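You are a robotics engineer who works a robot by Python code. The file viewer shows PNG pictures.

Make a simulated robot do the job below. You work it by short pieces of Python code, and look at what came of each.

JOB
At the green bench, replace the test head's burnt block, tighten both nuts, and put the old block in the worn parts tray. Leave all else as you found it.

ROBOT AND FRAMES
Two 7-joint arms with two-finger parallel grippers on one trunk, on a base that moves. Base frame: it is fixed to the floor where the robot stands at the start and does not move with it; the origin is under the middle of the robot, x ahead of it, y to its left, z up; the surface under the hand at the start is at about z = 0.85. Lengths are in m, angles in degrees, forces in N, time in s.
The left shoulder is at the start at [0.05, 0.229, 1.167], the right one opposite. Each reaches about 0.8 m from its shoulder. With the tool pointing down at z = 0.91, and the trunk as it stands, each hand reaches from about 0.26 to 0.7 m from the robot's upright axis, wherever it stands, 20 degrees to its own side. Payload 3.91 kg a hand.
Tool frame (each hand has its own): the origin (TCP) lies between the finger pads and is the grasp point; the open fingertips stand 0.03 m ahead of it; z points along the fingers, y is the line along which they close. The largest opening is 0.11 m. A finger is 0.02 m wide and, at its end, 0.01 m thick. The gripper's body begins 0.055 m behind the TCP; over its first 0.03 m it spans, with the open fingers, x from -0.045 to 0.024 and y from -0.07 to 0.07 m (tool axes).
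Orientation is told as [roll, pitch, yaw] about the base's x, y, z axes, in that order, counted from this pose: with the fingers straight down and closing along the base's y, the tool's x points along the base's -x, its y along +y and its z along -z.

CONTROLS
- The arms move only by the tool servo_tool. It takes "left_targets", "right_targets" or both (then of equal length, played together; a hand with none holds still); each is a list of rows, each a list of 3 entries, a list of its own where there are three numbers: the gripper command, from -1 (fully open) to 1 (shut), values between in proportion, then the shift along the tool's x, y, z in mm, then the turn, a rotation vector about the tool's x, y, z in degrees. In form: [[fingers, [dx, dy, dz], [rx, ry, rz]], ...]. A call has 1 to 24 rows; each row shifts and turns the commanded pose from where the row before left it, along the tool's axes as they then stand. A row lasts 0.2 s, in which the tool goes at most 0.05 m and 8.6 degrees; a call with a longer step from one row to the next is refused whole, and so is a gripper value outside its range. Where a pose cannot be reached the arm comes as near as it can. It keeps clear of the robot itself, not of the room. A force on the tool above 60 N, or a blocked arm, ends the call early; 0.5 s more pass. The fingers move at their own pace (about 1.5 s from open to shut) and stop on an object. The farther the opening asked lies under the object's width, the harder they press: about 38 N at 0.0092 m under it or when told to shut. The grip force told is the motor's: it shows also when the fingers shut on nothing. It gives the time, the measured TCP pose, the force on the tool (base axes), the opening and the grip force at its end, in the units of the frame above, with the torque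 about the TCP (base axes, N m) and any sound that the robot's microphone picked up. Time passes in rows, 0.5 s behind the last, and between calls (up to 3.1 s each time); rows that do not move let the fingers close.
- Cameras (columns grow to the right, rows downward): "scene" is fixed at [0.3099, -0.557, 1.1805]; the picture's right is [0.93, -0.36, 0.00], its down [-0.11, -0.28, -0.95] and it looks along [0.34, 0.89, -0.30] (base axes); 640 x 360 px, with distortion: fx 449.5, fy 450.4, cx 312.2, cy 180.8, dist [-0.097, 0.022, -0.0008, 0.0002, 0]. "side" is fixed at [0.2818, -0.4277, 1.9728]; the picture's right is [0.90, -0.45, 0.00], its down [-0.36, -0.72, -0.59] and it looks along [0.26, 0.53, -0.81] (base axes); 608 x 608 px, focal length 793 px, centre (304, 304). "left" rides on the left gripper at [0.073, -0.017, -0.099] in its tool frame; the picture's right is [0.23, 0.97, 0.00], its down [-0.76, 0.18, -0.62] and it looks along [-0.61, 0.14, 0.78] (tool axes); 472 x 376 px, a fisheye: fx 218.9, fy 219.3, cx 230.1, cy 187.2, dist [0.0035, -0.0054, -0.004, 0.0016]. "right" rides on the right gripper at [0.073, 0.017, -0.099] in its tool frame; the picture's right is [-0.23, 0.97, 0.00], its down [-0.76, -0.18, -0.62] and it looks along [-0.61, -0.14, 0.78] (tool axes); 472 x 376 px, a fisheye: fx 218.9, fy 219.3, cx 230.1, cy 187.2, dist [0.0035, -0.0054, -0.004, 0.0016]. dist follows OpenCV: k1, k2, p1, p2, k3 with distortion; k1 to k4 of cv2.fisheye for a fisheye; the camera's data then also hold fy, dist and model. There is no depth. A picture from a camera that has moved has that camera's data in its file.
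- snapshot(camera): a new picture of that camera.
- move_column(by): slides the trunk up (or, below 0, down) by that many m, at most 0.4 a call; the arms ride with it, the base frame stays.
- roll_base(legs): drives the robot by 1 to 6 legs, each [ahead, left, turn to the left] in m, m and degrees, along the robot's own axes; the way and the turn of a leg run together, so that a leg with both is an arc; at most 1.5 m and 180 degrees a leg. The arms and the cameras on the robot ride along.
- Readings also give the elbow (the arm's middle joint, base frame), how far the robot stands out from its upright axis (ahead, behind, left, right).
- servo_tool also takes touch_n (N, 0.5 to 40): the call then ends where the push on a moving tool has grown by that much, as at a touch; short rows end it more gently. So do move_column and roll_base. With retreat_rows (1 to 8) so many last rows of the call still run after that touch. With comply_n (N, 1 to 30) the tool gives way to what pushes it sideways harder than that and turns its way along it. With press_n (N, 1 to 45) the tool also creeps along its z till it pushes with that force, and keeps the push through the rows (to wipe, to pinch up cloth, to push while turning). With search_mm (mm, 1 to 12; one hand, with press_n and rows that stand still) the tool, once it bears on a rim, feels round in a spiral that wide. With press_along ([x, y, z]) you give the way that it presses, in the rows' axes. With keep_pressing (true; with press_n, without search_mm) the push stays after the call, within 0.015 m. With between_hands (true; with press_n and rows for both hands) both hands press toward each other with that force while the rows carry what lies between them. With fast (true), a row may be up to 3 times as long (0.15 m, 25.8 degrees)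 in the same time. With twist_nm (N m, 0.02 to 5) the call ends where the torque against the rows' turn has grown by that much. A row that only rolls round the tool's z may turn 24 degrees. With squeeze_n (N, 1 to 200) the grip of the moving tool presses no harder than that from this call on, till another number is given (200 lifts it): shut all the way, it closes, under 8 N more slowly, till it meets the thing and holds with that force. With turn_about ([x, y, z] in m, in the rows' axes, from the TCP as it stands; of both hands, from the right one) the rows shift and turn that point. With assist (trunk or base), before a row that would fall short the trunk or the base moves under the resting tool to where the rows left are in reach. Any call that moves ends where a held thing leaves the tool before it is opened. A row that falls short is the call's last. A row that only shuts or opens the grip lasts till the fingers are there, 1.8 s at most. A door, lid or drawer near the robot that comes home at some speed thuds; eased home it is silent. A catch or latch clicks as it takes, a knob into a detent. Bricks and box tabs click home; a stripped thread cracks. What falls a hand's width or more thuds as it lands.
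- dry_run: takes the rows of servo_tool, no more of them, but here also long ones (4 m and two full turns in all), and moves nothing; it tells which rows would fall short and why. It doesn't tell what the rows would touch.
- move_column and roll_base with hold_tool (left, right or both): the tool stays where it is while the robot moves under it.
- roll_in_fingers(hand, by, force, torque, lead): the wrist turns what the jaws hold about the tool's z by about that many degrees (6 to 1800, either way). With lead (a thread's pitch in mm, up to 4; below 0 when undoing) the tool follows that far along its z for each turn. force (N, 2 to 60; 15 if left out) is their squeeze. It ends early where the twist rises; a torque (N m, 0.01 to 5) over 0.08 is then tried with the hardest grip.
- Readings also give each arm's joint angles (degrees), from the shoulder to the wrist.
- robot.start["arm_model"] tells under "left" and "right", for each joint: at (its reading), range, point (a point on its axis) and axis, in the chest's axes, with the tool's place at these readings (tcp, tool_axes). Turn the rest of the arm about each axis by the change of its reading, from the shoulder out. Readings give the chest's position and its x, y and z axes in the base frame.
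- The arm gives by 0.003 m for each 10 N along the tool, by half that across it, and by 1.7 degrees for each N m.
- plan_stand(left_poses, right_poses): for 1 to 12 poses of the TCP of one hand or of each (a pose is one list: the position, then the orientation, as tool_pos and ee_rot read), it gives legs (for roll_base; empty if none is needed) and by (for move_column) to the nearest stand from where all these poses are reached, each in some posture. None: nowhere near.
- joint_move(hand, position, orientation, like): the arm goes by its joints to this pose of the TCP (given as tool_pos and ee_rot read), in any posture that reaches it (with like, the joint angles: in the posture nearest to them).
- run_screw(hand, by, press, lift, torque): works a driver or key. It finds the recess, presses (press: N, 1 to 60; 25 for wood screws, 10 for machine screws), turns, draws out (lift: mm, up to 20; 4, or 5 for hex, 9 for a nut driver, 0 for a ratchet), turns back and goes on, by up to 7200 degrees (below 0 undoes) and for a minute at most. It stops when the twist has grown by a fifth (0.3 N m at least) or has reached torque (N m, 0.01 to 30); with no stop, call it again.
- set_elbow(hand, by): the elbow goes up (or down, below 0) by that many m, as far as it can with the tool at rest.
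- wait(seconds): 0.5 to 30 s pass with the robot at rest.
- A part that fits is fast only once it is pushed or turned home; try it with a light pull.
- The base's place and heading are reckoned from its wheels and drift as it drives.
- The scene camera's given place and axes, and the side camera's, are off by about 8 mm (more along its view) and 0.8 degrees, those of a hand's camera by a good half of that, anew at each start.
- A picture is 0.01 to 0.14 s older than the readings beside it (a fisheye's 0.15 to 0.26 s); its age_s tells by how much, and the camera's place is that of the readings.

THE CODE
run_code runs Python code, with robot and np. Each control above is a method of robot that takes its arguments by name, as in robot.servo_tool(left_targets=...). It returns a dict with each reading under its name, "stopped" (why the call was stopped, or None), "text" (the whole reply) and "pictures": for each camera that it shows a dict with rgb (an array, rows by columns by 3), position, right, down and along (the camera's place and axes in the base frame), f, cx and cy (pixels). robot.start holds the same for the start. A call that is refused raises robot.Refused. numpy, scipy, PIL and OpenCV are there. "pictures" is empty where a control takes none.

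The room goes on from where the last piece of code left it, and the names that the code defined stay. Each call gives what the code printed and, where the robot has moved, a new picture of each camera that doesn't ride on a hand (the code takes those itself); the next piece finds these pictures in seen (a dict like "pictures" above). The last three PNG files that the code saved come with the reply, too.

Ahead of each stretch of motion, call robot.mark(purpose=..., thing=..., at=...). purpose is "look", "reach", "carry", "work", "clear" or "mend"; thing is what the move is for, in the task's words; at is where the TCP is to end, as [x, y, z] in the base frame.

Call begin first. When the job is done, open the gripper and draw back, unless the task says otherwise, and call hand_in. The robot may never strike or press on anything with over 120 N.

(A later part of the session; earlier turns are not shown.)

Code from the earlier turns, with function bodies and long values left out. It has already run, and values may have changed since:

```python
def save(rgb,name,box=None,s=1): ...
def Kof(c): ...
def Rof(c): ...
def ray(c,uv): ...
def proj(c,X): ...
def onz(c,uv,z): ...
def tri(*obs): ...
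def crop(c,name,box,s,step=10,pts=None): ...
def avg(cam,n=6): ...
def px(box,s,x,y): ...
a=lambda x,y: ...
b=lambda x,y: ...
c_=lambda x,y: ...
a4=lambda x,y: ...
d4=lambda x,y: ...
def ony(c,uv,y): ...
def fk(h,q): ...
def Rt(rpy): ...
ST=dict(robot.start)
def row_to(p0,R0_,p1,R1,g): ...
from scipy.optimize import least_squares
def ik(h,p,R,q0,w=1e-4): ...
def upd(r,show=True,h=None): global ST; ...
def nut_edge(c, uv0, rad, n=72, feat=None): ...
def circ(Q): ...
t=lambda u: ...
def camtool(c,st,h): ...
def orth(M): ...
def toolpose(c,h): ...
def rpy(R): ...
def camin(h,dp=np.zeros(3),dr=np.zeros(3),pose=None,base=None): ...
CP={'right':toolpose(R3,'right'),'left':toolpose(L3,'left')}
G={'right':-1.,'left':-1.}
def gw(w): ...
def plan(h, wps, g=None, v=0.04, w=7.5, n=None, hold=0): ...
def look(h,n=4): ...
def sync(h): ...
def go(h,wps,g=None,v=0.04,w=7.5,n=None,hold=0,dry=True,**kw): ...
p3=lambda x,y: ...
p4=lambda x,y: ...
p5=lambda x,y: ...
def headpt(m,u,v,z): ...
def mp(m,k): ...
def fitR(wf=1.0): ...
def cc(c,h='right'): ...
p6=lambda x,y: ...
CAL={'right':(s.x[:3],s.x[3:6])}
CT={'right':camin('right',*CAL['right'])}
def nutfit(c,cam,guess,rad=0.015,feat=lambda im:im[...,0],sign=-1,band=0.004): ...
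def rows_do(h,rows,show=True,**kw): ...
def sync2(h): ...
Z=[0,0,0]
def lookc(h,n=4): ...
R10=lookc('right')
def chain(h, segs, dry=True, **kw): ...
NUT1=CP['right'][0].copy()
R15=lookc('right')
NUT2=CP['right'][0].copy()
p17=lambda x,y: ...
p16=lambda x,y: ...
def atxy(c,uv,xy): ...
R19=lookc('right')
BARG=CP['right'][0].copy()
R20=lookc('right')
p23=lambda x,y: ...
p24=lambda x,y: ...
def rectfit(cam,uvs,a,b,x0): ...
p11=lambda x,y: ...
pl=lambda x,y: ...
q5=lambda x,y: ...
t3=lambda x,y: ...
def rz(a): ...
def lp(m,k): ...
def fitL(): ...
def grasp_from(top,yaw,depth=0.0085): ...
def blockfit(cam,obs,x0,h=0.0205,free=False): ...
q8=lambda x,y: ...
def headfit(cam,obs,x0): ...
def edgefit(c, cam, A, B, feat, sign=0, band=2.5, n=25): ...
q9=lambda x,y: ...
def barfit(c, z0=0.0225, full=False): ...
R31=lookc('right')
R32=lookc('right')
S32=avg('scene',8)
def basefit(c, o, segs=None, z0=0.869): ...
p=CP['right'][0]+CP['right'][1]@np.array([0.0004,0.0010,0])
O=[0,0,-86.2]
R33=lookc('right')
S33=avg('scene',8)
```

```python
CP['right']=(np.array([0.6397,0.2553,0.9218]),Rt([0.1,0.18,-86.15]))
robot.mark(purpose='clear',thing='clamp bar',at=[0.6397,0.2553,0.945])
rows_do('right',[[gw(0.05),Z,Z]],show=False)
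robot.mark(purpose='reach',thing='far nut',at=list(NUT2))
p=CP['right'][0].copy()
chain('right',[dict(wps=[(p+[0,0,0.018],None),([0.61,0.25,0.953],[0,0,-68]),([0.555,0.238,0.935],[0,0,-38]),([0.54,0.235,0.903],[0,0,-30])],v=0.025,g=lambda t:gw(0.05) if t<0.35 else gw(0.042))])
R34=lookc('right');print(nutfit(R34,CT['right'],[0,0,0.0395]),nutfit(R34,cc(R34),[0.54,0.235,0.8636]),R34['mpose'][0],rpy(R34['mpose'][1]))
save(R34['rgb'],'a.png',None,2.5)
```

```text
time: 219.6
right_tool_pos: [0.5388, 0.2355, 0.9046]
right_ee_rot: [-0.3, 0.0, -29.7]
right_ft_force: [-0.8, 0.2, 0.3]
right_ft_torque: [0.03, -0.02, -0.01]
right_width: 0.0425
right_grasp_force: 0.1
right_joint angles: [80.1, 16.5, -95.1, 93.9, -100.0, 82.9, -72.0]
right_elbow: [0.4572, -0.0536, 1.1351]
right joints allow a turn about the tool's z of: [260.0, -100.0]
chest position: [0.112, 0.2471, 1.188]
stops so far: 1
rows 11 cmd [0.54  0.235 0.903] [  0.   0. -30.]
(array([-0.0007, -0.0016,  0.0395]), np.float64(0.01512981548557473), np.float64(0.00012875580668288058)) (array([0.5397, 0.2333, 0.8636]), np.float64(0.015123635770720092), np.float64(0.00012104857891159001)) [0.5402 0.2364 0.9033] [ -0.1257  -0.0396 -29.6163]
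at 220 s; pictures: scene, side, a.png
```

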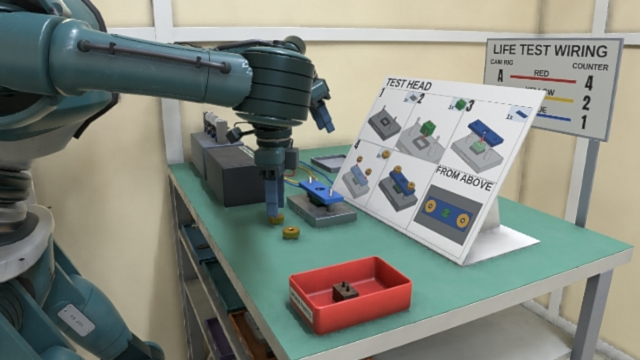

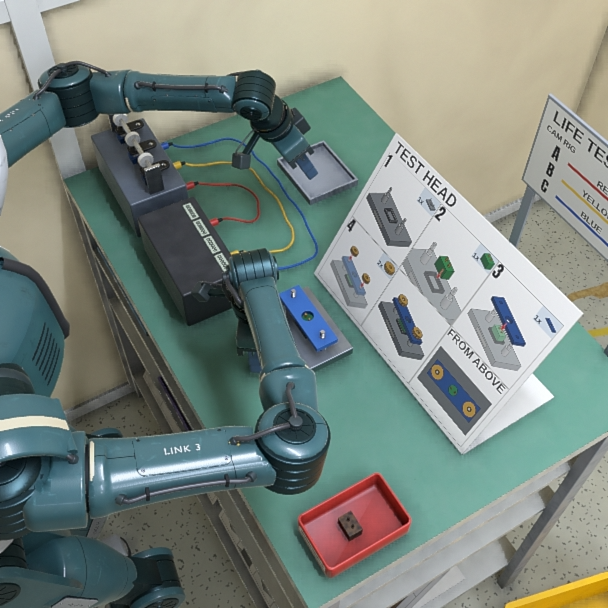

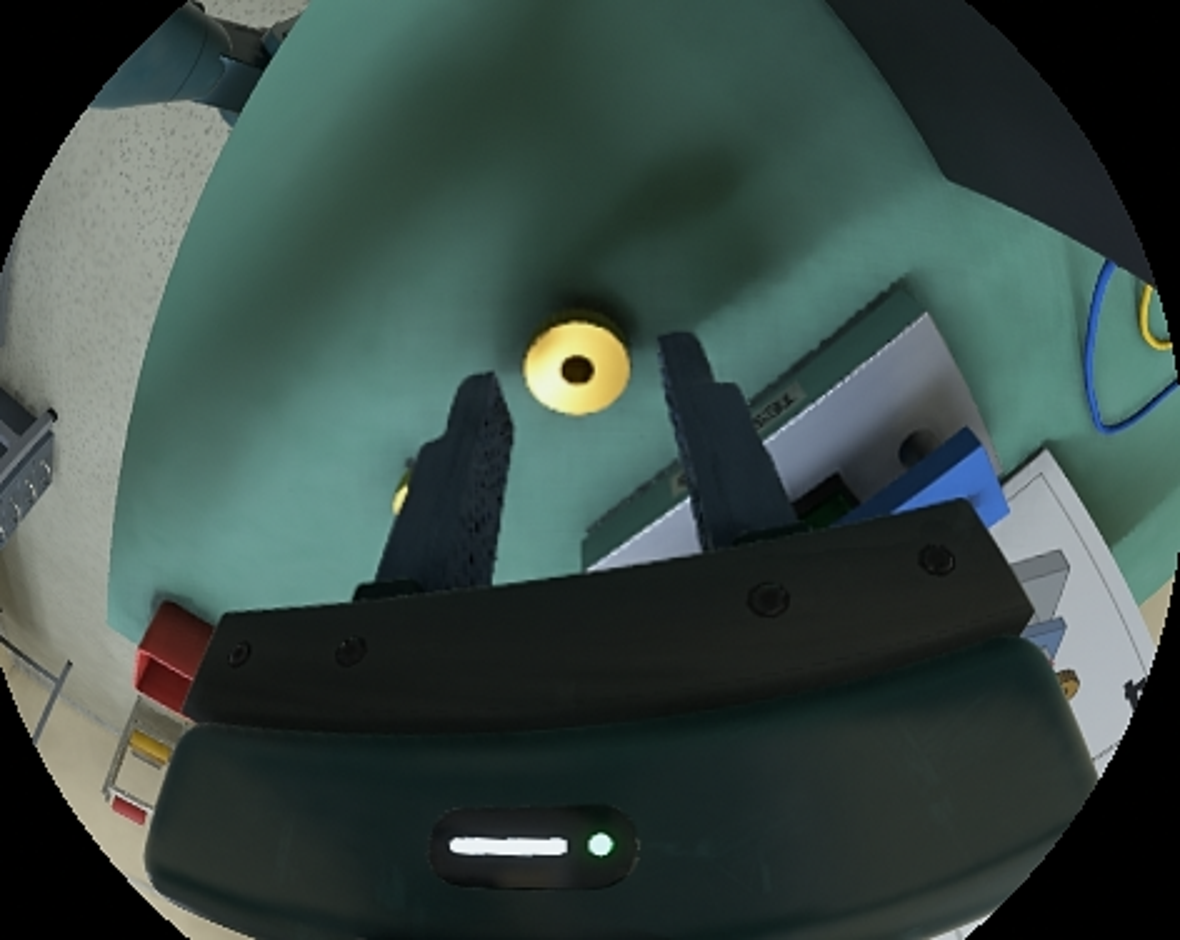

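```python
chain('right',[dict(wps=[([0.5398,0.2338,0.8832],None)],n=3,hold=1)],dry=False,show=False)
R35=lookc('right');n=nutfit(R35,CT['right'],[0,0,0.0195],band=0.003);print(n)
assert np.abs(n[0][:2]).max()<0.0025
rows_do('right',[[1,[(n[0][0]+0.0003)*1000,n[0][1]*1000,0],Z],[1,Z,Z],[1,Z,Z]],squeeze_n=15)
R36=lookc('right');print(nutfit(R36,CT['right'],[0,0,0.0195],band=0.003))
assert 0.026<ST['right_width']<0.031
robot.mark(purpose='carry',thing='far nut onto its stud',at=[0.6365,0.3036,0.94])
p=CP['right'][0].copy()
chain('right',[dict(wps=[(p+[0,0,0.02],None),([0.562,0.25,0.955],[0,0,-15]),([0.62,0.292,0.97],[0,0,14]),([0.6364,0.3034,0.956],[0,0,22])],v=0.025,hold=1)])
R37=lookc('right');print(nutfit(R37,CT['right'],[0,0,0.0195],band=0.003),R37['mpose'][0],rpy(R37['mpose'][1]))
save(R37['rgb'],'a.png',None,3)
S37=avg('scene',8);crop(S37,'b.png',(280,150,345,205),15)
```

```text
rows 4 cmd [0.5398 0.2338 0.8832] [  0.   0. -30.]
(array([0.0005, 0.0006, 0.0195]), np.float64(0.01482616403699127), np.float64(0.00011902019014435345))
time: 221.5
right_tool_pos: [0.5389, 0.2343, 0.885]
right_ee_rot: [-0.4, 0.0, -29.7]
right_ft_force: [0.7, -1.0, -0.5]
right_mean force: [-0.18, -0.19, 0.21]
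right_ft_torque: [0.02, -0.01, 0.01]
right_width: 0.0277
right_grasp_force: 15.0
right_joint angles: [78.4, 16.1, -96.3, 92.6, -101.7, 81.2, -72.4]
right_elbow: [0.4612, -0.049, 1.1259]
right joints allow a turn about the tool's z of: [260.0, -100.0]
chest position: [0.1121, 0.247, 1.188]
stops so far: 1
(array([-0.0005, -0.    ,  0.0195]), np.float64(0.015013404162141444), np.float64(0.000125259238201985))
time: 224.3
right_tool_pos: [0.6358, 0.3043, 0.9556]
right_ee_rot: [-0.3, 0.1, 22.2]
right_ft_force: [-0.5, -0.1, 0.0]
right_ft_torque: [0.0, 0.01, -0.01]
right_width: 0.0276
right_grasp_force: 14.6
right_joint angles: [85.8, -3.3, -91.6, 56.9, -92.9, 86.8, -141.9]
right_elbow: [0.4683, 0.055, 1.1645]
right joints allow a turn about the tool's z of: [310.0, -30.0]
chest position: [0.112, 0.2469, 1.188]
stops so far: 1
rows 12 cmd [0.6364 0.3034 0.956 ] [ 0.  0. 22.]
(array([-0.0004,  0.    ,  0.0195]), np.float64(0.014905286451064712), np.float64(0.00020017635804430844)) [0.6366 0.3038 0.9556] [-0.2034 -0.0495 22.1366]
at 224 s; pictures: scene, side, a.png, b.png
```

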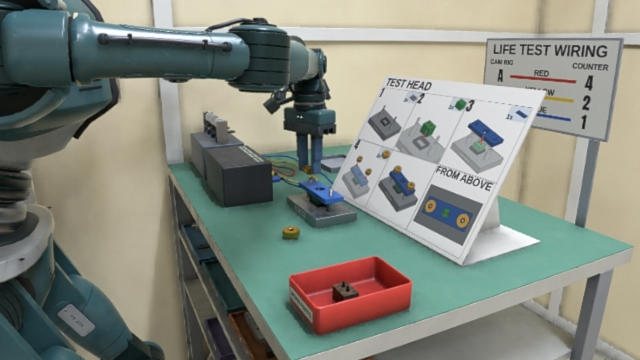

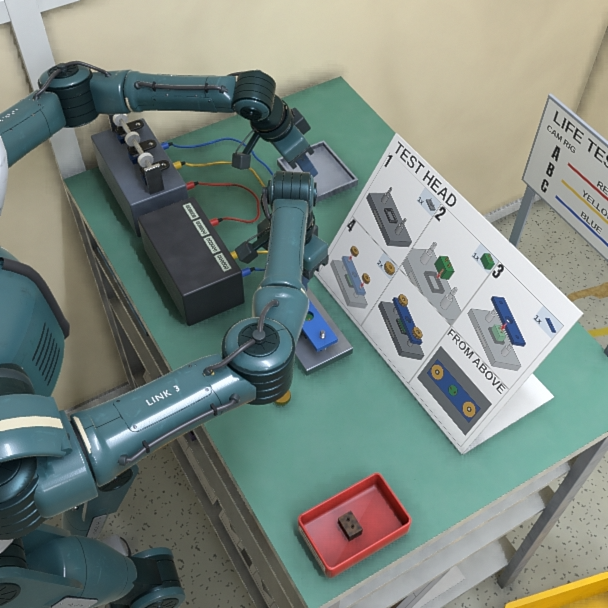

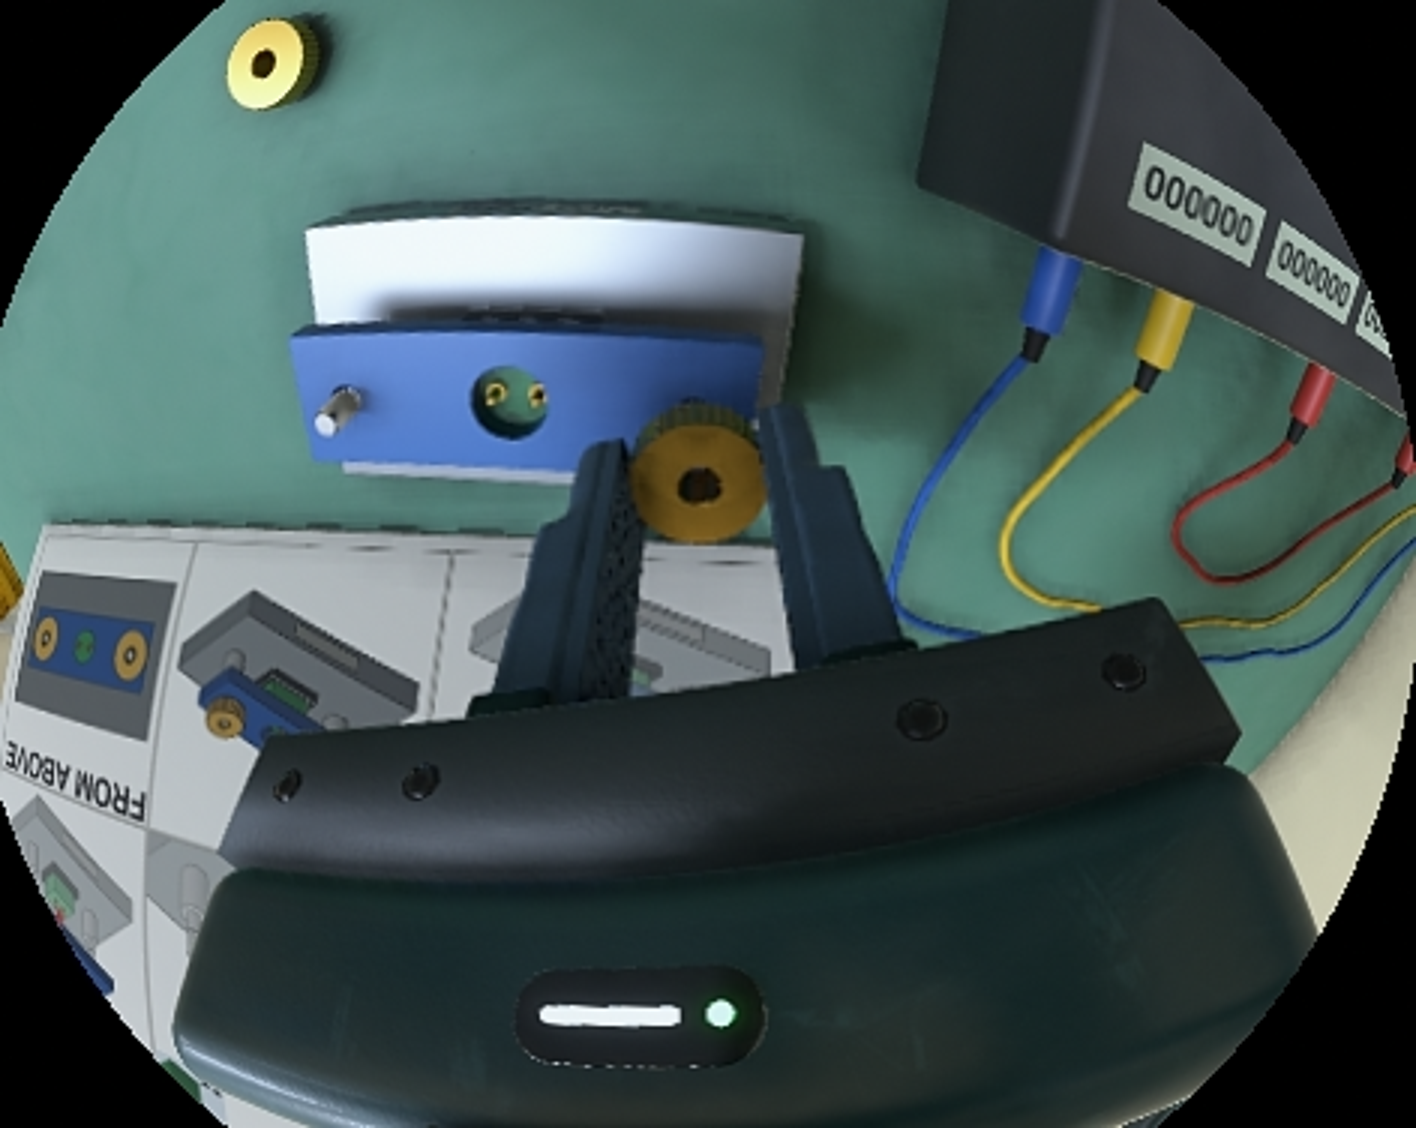

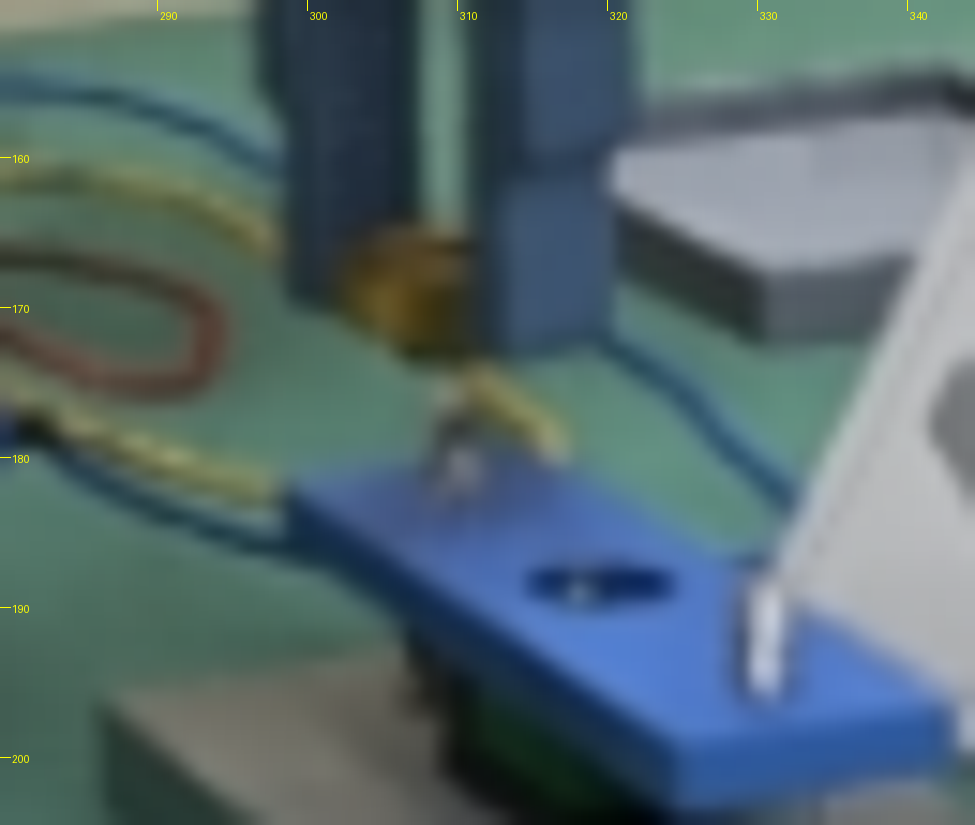

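```python
sg=[((-0.045,-0.075),(-0.045,0.075)),((-0.045,0.075),(0.0,0.075)),((-0.045,-0.075),(-0.012,-0.075))]
for nm,c,o in (('R15',R15,[0,0.08,26.92]),('R37',R37,[-0.25,0.02,22.17])):
    print(nm,*basefit(c,o,sg),sep='\n')
cam=camin('right',*CAL['right'],(R37['pose'][0],Rt([-0.25,0.02,22.17])))
print(nutfit(R37,cam,[0.6398,0.2555,0.9005],rad=0.0105,feat=lambda im:im[...,2],sign=1,band=0.003),onz(cam,t3(325,425),0.9145))
cam=camin('right',*CAL['right'],(R15['pose'][0],Rt([0,0.08,26.92])))
print(nutfit(R15,cam,[0.6398,0.2555,0.9005],rad=0.0105,feat=lambda im:im[...,2],sign=1,band=0.003),R15['pose'][0])
```

```text
R15
[0.6403 0.2562 0.87   4.2808]
0.08
[[  0.44   0.2   30.2 ]
 [ 37.39 -88.4   30.25]]
R37
[0.6413 0.2547 0.8703 4.807 ]
0.07
[[ -0.52  -0.96  39.67]
 [ 28.13 -92.58  40.08]]
(array([0.6408, 0.2529, 0.9005]), np.float64(0.0107267505960816), np.float64(0.00012078028841884438)) [0.6448 0.2042 0.9145]
(array([0.6408, 0.2554, 0.9005]), np.float64(0.010657131820838444), np.float64(7.492134935130432e-05)) [0.6372 0.3041 0.9462]
at 224 s; pictures: none, as the robot has not moved
```

```python
p=CP['right'][0]+[0.001,-0.0012,0];O=[0.2,0,22]
r=chain('right',[dict(wps=[(p+[0,0,-0.003],O)],n=1),dict(wps=[([p[0],p[1],0.934],None)],n=10)],touch_n=3,dry=False)
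R38=lookc('right');print(nutfit(R38,CT['right'],[0,0,0.0195],band=0.003),*basefit(R38,[0,0.02,22.17],sg))
crop(R38,'a.png',(160,90,320,220),6)
S38=avg('scene',8);crop(S38,'b.png',(280,150,345,205),15)
```

```text
time: 226.0
right_tool_pos: [0.637, 0.3024, 0.9487]
right_ee_rot: [0.1, 0.4, 22.1]
right_ft_force: [-0.3, 0.3, 0.1]
right_ft_torque: [-0.01, 0.02, 0.01]
right_width: 0.0276
right_grasp_force: 14.5
right_joint angles: [85.0, -3.4, -91.8, 56.0, -92.9, 86.3, -142.6]
right_elbow: [0.4724, 0.0576, 1.1616]
right joints allow a turn about the tool's z of: [310.0, -30.0]
chest position: [0.1121, 0.2471, 1.188]
stops so far: 1
stopped in row 6 (right hand): the force on the tool changed by as much as was asked; the commanded pose now lies on the row's line, as far along as the tool got
synced [0.637  0.3026 0.9482] [ 0.15  0.37 22.11]
rows 11 cmd [0.637  0.3026 0.9482] [ 0.2  0.4 22.1]
(array([-0.0006,  0.    ,  0.0195]), np.float64(0.015022147867524323), np.float64(0.00017035061626967819)) [0.6407 0.2551 0.8694 4.2724] 0.1 [[ -0.19   0.26  32.82]
 [ 29.31 -91.1   32.83]]
at 226 s; pictures: scene, side, a.png, b.png
```

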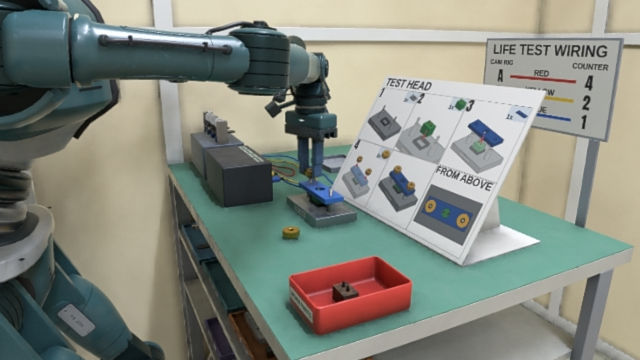

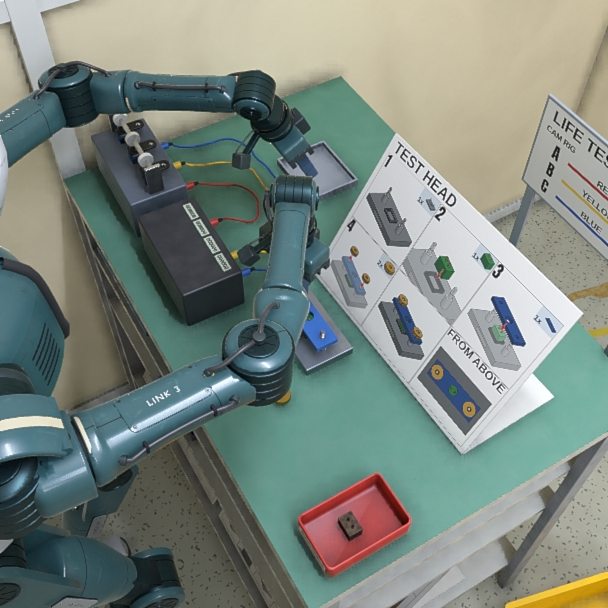

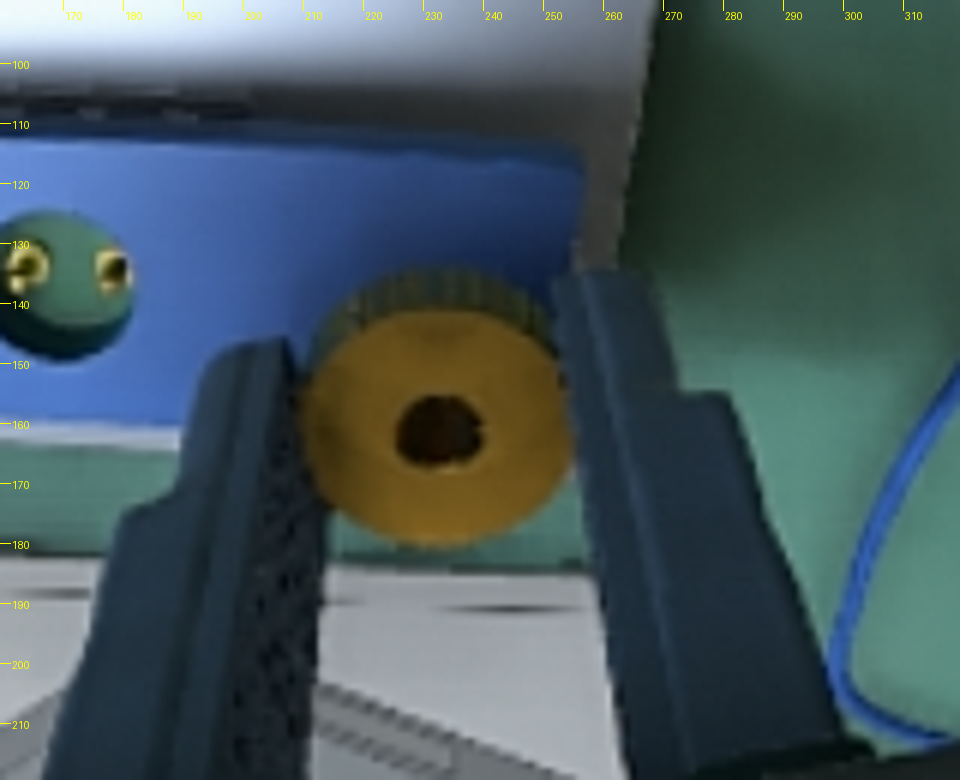

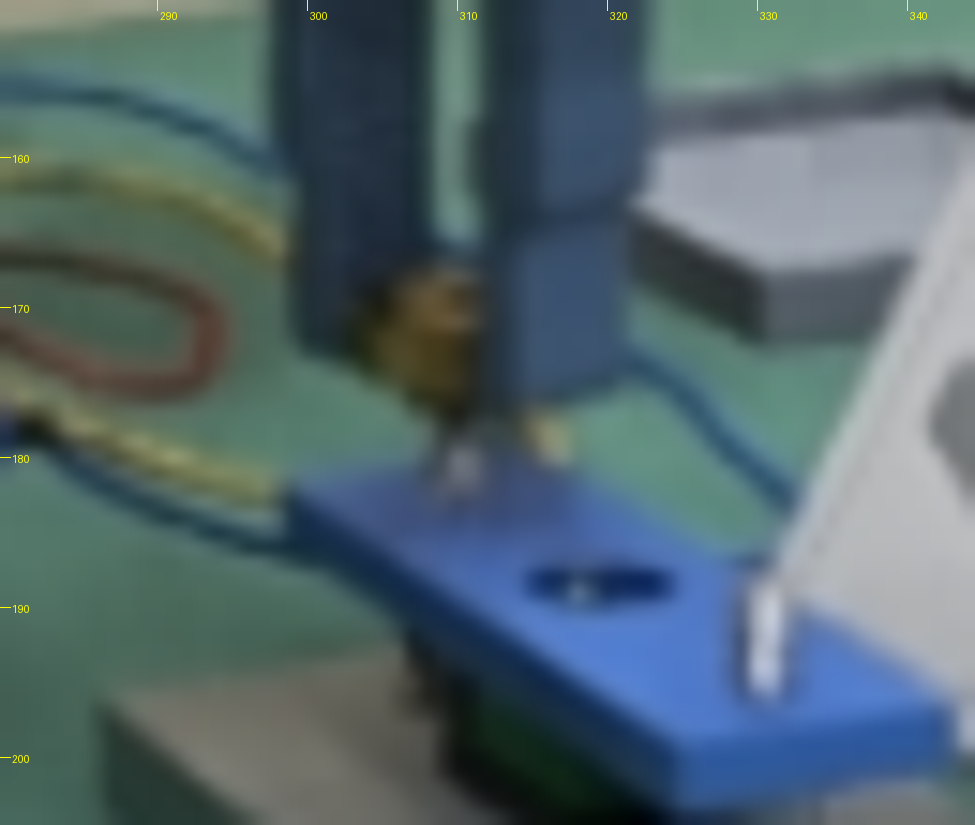

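```python
print(basefit(R38,[0.13,0.38,22.1],sg))
r=rows_do('right',[[1,Z,Z]]*3,press_n=4,search_mm=2,squeeze_n=28)
R39=lookc('right');print(nutfit(R39,CT['right'],[0,0,0.0195],band=0.003),*basefit(R39,[0.13,0.38,22.1],sg))
crop(R39,'a.png',(160,90,320,220),6)
S39=avg('scene',8);crop(S39,'b.png',(280,150,345,205),15)
```

```text
(array([0.6401, 0.255 , 0.8696, 4.2041]), np.float64(0.09), array([[  0.08,   0.35,  32.68],
       [ 29.58, -91.  ,  32.66]]))
time: 234.8
right_tool_pos: [0.6365, 0.3039, 0.9408]
right_ee_rot: [0.1, 0.2, 22.7]
right_ft_force: [-0.4, 0.8, 0.5]
right_mean force: [-1.25, 0.76, 2.41]
right_ft_torque: [0.04, 0.02, 0.02]
right_width: 0.0275
right_grasp_force: 21.5
right_joint angles: [84.4, -3.3, -92.2, 56.2, -93.3, 85.3, -143.0]
right_elbow: [0.4686, 0.0529, 1.1556]
right joints allow a turn about the tool's z of: [310.0, -20.0]
the right tool went since the first touch: [-0.0001, -0.0001, 0.0]
chest position: [0.112, 0.2473, 1.1879]
stops so far: 1
stopped in row 3 (right hand): it sank and bears again, or is held from two sides; the commanded pose is now the measured one
synced [0.6358 0.3035 0.9407] [ 0.28  0.1  22.59]
(array([-0.0007,  0.0001,  0.0195]), np.float64(0.015167220488288335), np.float64(0.00026353421487304574)) [0.6387 0.2552 0.8702 3.5945] 0.08 [[  0.03  -0.35  24.54]
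 [ 30.5  -91.38  24.54]]
at 235 s; pictures: scene, side, a.png, b.png
```

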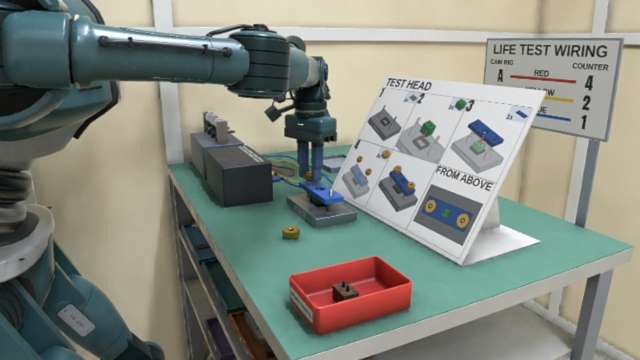

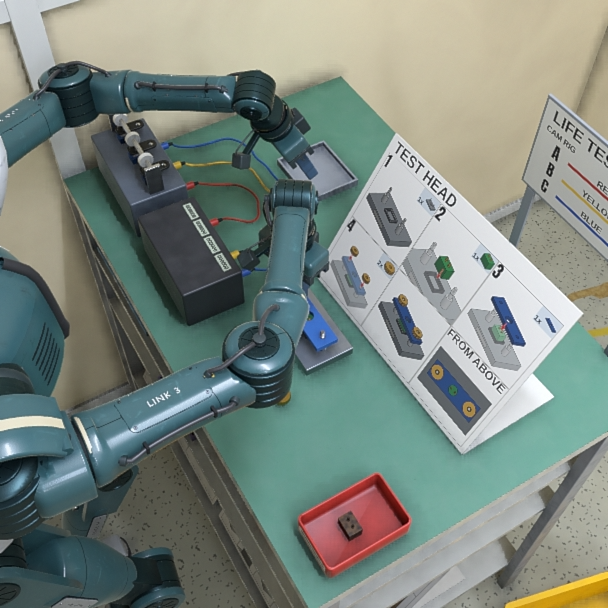

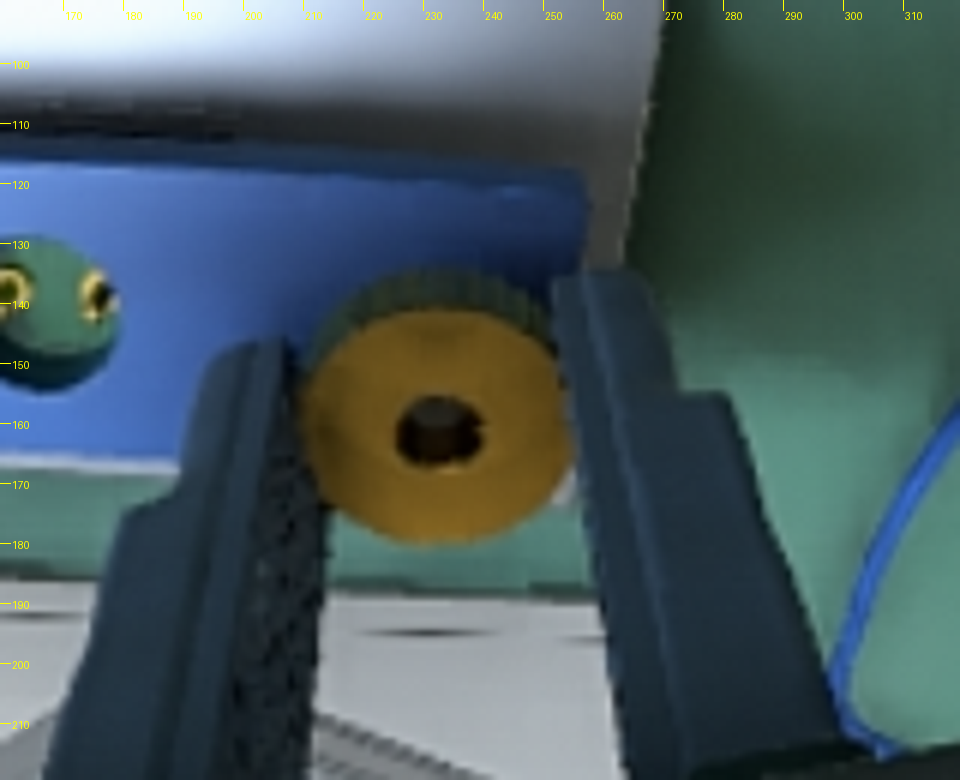

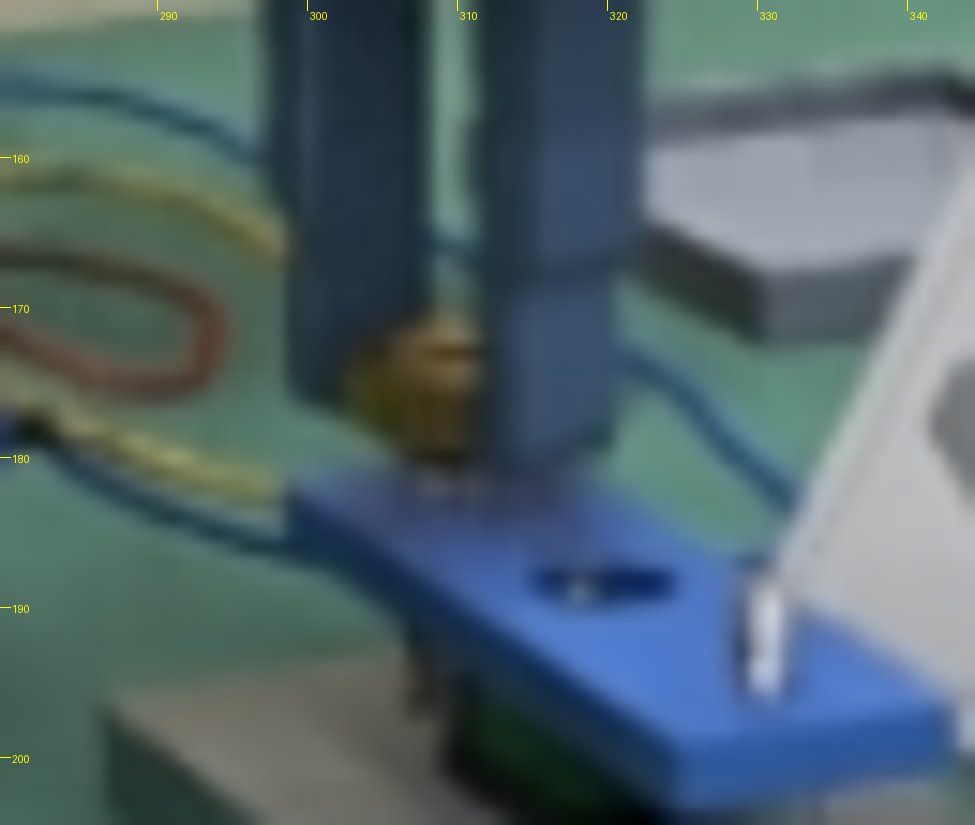

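```python
robot.mark(purpose='work',thing='far nut: screw down and tighten',at=[0.6365,0.3036,0.934])
r=upd(robot.roll_in_fingers(hand='right',by=1700,force=15,lead=1.5),h='right');sync2('right')
R40=lookc('right');crop(R40,'a.png',(160,90,320,220),6)
S40=avg('scene',8);crop(S40,'b.png',(280,150,365,235),12)
print(nutfit(R40,CT['right'],[0,0,0.0195],band=0.003))
```

```text
time: 302.3
right_tool_pos: [0.637, 0.3033, 0.9351]
right_ee_rot: [0.2, 0.1, -12.1]
right_ft_force: [-0.4, -0.1, 0.3]
right_mean force: [0.3, 0.15, -0.27]
right_ft_torque: [0.01, 0.0, -0.02]
right_width: 0.0439
right_grasp_force: 0.2
right_joint angles: [85.2, -3.4, -95.0, 56.0, -91.2, 83.3, -108.2]
right_elbow: [0.4683, 0.0573, 1.1595]
chest position: [0.1121, 0.2471, 1.188]
stops so far: 1
fingers rolled: 1473.0
strokes: 12
stopped: it turns too hard, or the strokes slip, at about 0.42 N m
synced [0.6375 0.3035 0.9348] [  0.22   0.02 -12.18]
(array([-0.0001, -0.0002,  0.0195]), np.float64(0.015162438822045732), np.float64(0.00013591963208036198))
at 302 s; pictures: scene, side, a.png, b.png
```

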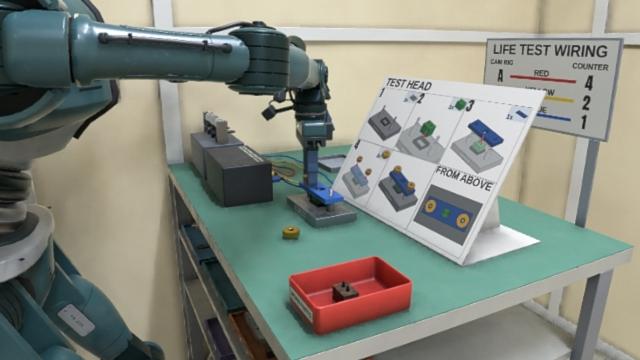

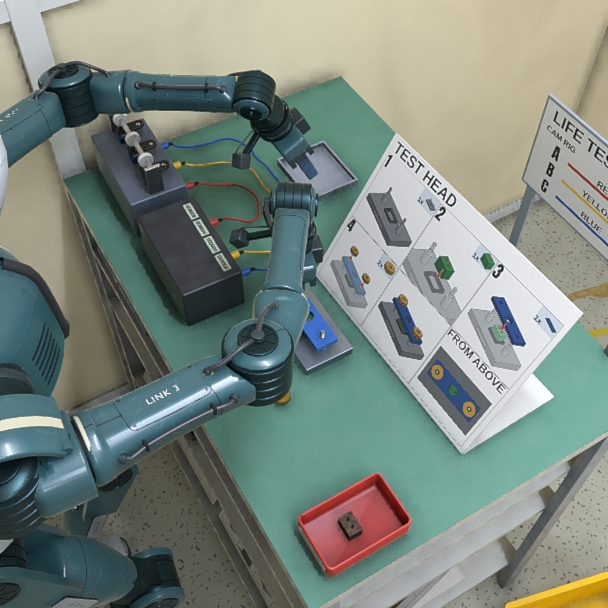

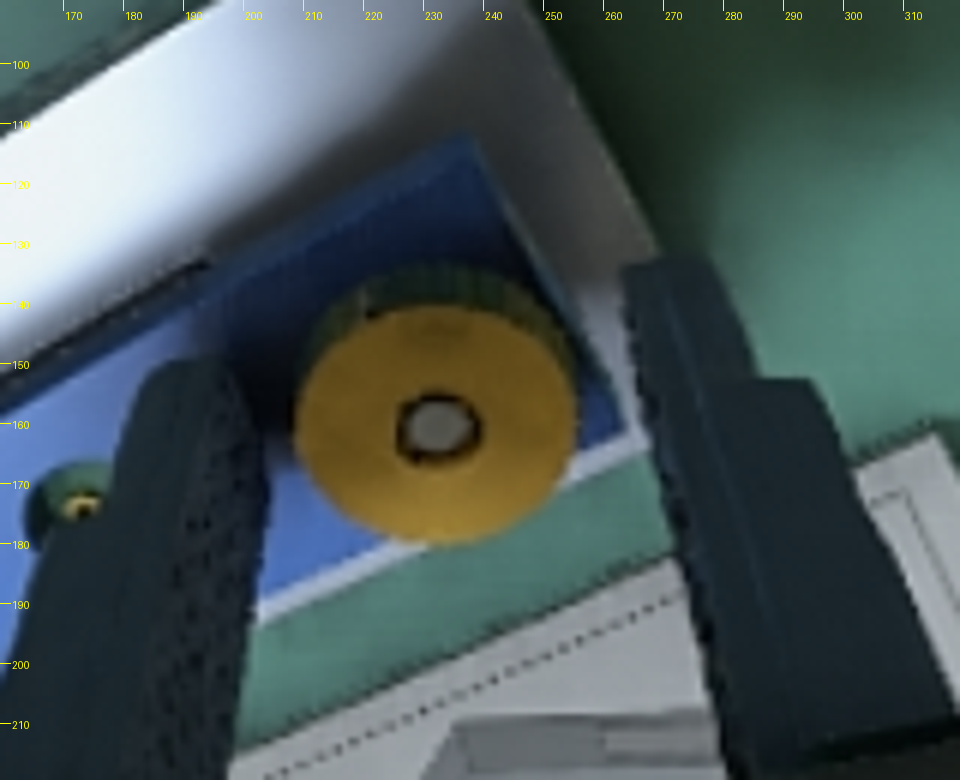

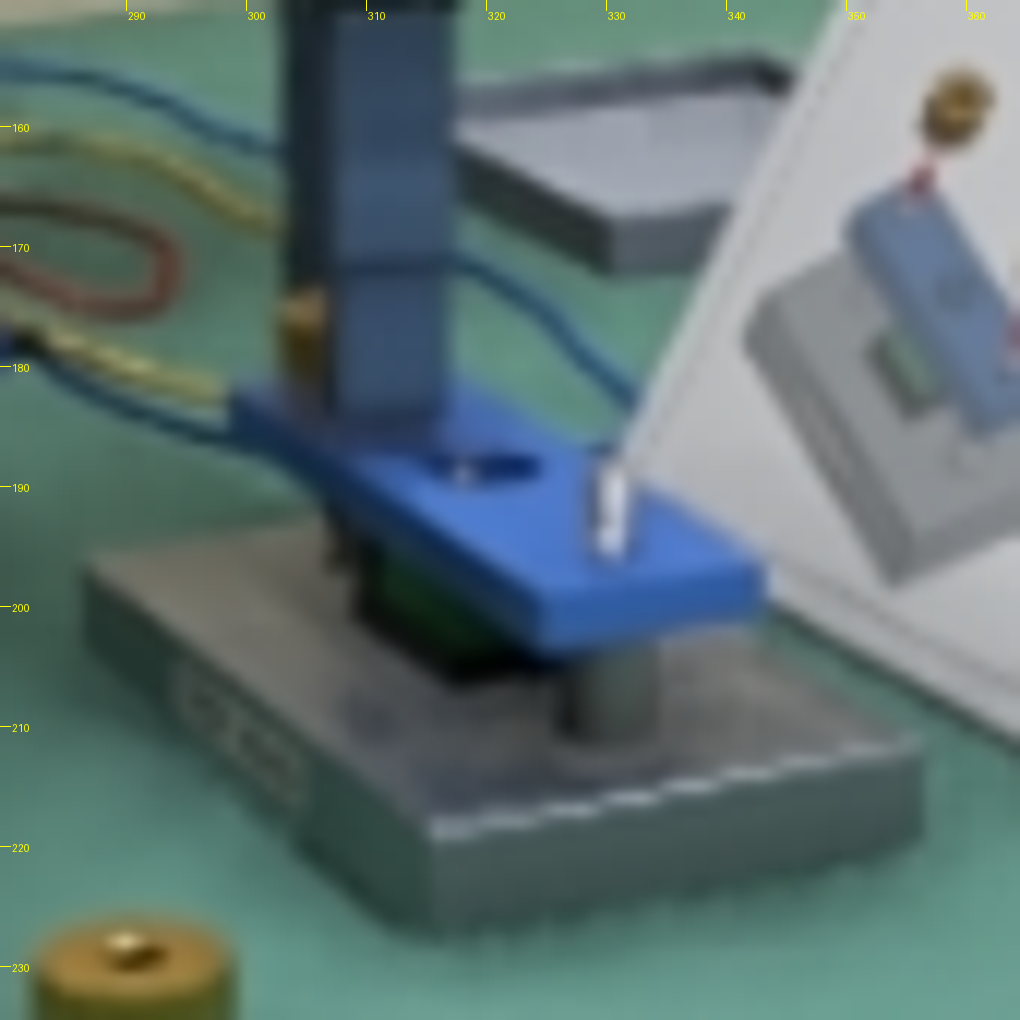

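```python
robot.mark(purpose='clear',thing='far nut',at=[0.637,0.3035,0.955])
p=CP['right'][0].copy()
robot.mark(purpose='reach',thing='near nut',at=list(NUT1))
chain('right',[dict(wps=[(p+[0,0,0.018],None),([0.615,0.275,0.965],[0,0,-16]),([0.557,0.18,0.94],[0,0,-27]),([NUT1[0],NUT1[1],0.905],[0,0,-30])],v=0.025,g=gw(0.043))])
R41=lookc('right');n=nutfit(R41,cc(R41),[NUT1[0],NUT1[1],0.8636]);print(n)
assert np.abs(n[0][:2]-NUT1[:2]).max()<0.004 and abs(n[1]-0.015)<0.0006
xy=(n[0][:2]+NUT1[:2])/2
chain('right',[dict(wps=[([xy[0],xy[1],0.8832],None)],n=3,hold=1)],dry=False,show=False)
R42=lookc('right');n=nutfit(R42,CT['right'],[0,0,0.0195],band=0.003);print(n)
crop(R42,'a.png',(160,90,320,220),6)
```

```text
time: 304.9
right_tool_pos: [0.5439, 0.1595, 0.9058]
right_ee_rot: [0.0, -0.1, -29.7]
right_ft_force: [-0.4, 0.1, 0.8]
right_ft_torque: [-0.01, 0.0, -0.02]
right_width: 0.0439
right_grasp_force: 0.1
right_joint angles: [83.5, 29.3, -98.7, 101.6, -98.2, 79.6, -76.8]
right_elbow: [0.4376, -0.1154, 1.1543]
right joints allow a turn about the tool's z of: [250.0, -90.0]
chest position: [0.1121, 0.247, 1.188]
stops so far: 1
rows 11 cmd [0.5444 0.1594 0.905 ] [  0.   0. -30.]
(array([0.5457, 0.1582, 0.8636]), np.float64(0.015058093502043136), np.float64(0.00010908038236364173))
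rows 4 cmd [0.545  0.1588 0.8832] [  0.   0. -30.]
(array([0.0001, 0.001 , 0.0195]), np.float64(0.014765012216373096), np.float64(0.00011088307689410739))
at 306 s; pictures: scene, side, a.png
```

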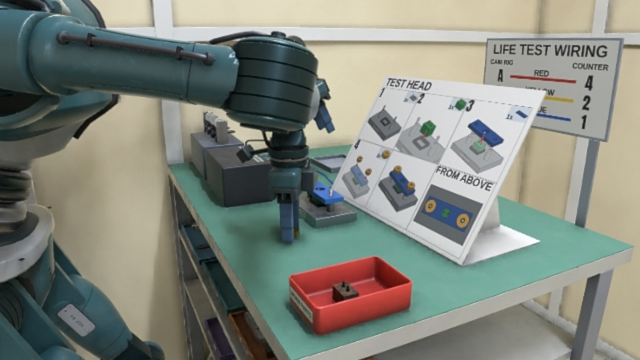

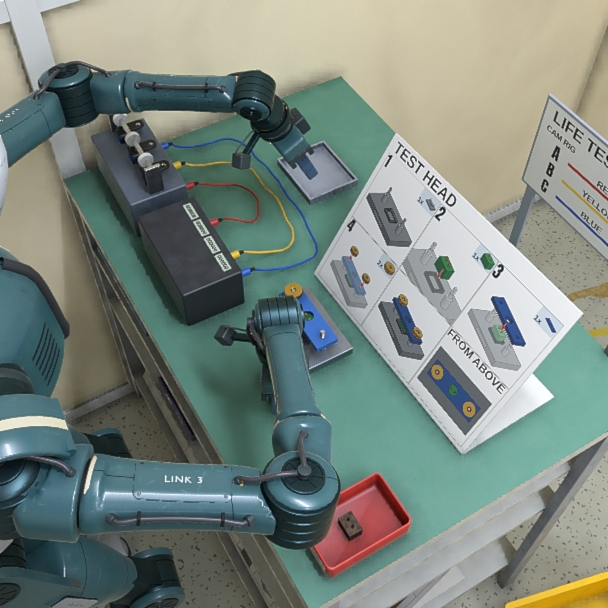

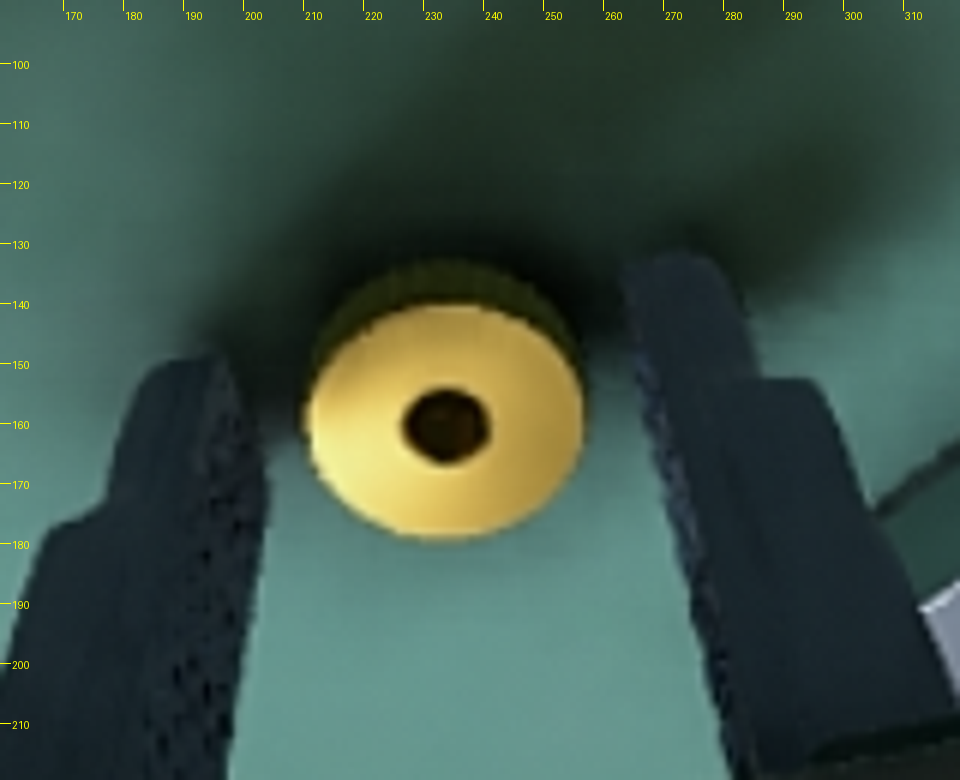

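```python
rows_do('right',[[1,[0.2,0.9,0.4],Z],[1,Z,Z],[1,Z,Z]],squeeze_n=20)
R43=lookc('right');print(nutfit(R43,CT['right'],[0,0,0.0195],band=0.003))
assert 0.026<ST['right_width']<0.031
robot.mark(purpose='carry',thing='near nut onto its stud',at=[0.6433,0.2078,0.94])
p=CP['right'][0].copy()
chain('right',[dict(wps=[(p+[0,0,0.02],None),([0.567,0.17,0.955],[0,0,-15]),([0.626,0.2,0.97],[0,0,14]),([0.6435,0.2076,0.955],[0,0,22])],v=0.025,hold=2)])
R44=lookc('right');print(nutfit(R44,CT['right'],[0,0,0.0195],band=0.003),R44['mpose'][0],rpy(R44['mpose'][1]))
sg2=[((-0.045,-0.075),(-0.045,0.075)),((-0.045,0.075),(-0.012,0.075)),((-0.045,-0.075),(0.0,-0.075))]
o44=(rpy(R44['mpose'][1])+np.array(ST['right_ee_rot']))/2
for nm,c,o in (('R10',R10,[-0.6,0.46,22.45]),('R44',R44,o44)):
    print(nm,o,*basefit(c,o,sg2),sep='\n')
    cam=camin('right',*CAL['right'],(c['pose'][0],Rt(o)))
    print(nutfit(c,cam,[0.6398,0.2555,0.9005],rad=0.0105,feat=lambda im:im[...,2],sign=1,band=0.003)[0]-c['pose'][0])
save(R44['rgb'],'a.png',None,3)
S44=avg('scene',8);crop(S44,'b.png',(300,160,360,215),16)
```

```text
time: 306.7
right_tool_pos: [0.5437, 0.1597, 0.8846]
right_ee_rot: [-0.1, -0.1, -29.7]
right_ft_force: [0.5, 0.2, 0.7]
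right_mean force: [-0.6, -0.2, -0.11]
right_ft_torque: [0.0, 0.02, -0.03]
right_width: 0.0287
right_grasp_force: 17.8
right_joint angles: [81.3, 28.6, -99.9, 99.9, -100.3, 77.7, -77.3]
right_elbow: [0.4406, -0.1153, 1.1425]
right joints allow a turn about the tool's z of: [250.0, -90.0]
chest position: [0.112, 0.2471, 1.188]
stops so far: 1
(array([-0.0013, -0.0001,  0.0195]), np.float64(0.015084767059393081), np.float64(8.736829096681314e-05))
time: 309.5
right_tool_pos: [0.6431, 0.2076, 0.9566]
right_ee_rot: [-0.1, 0.2, 22.3]
right_ft_force: [-0.7, 0.2, -1.0]
right_mean force: [0.49, -0.13, -1.0]
right_ft_torque: [0.0, 0.0, 0.01]
right_width: 0.0285
right_grasp_force: 17.1
right_joint angles: [87.4, 13.5, -94.0, 71.3, -90.8, 84.9, -144.4]
right_elbow: [0.468, -0.0346, 1.1722]
right joints allow a turn about the tool's z of: [310.0, -20.0]
chest position: [0.1121, 0.247, 1.188]
stops so far: 1
rows 13 cmd [0.6435 0.2076 0.955 ] [-0.  0. 22.]
(array([-0.0013, -0.0002,  0.0195]), np.float64(0.01502286766726821), np.float64(0.00021838023972838277)) [0.6436 0.2078 0.9552] [ 0.0725  0.0094 22.2344]
R10
[-0.6, 0.46, 22.45]
[0.6397 0.2568 0.8688 4.267 ]
0.08
[[-30.14  91.95  29.86]
 [ -0.19   0.75  31.06]]
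[-0.0038  0.0484 -0.0453]
R44
[-0.0137  0.1047 22.2672]
[0.6408 0.2561 0.869  4.0058]
0.08
[[-30.95  91.51  39.88]
 [ -0.87   0.35  39.95]]
[-0.0029  0.0484 -0.0545]
at 310 s; pictures: scene, side, a.png, b.png
```

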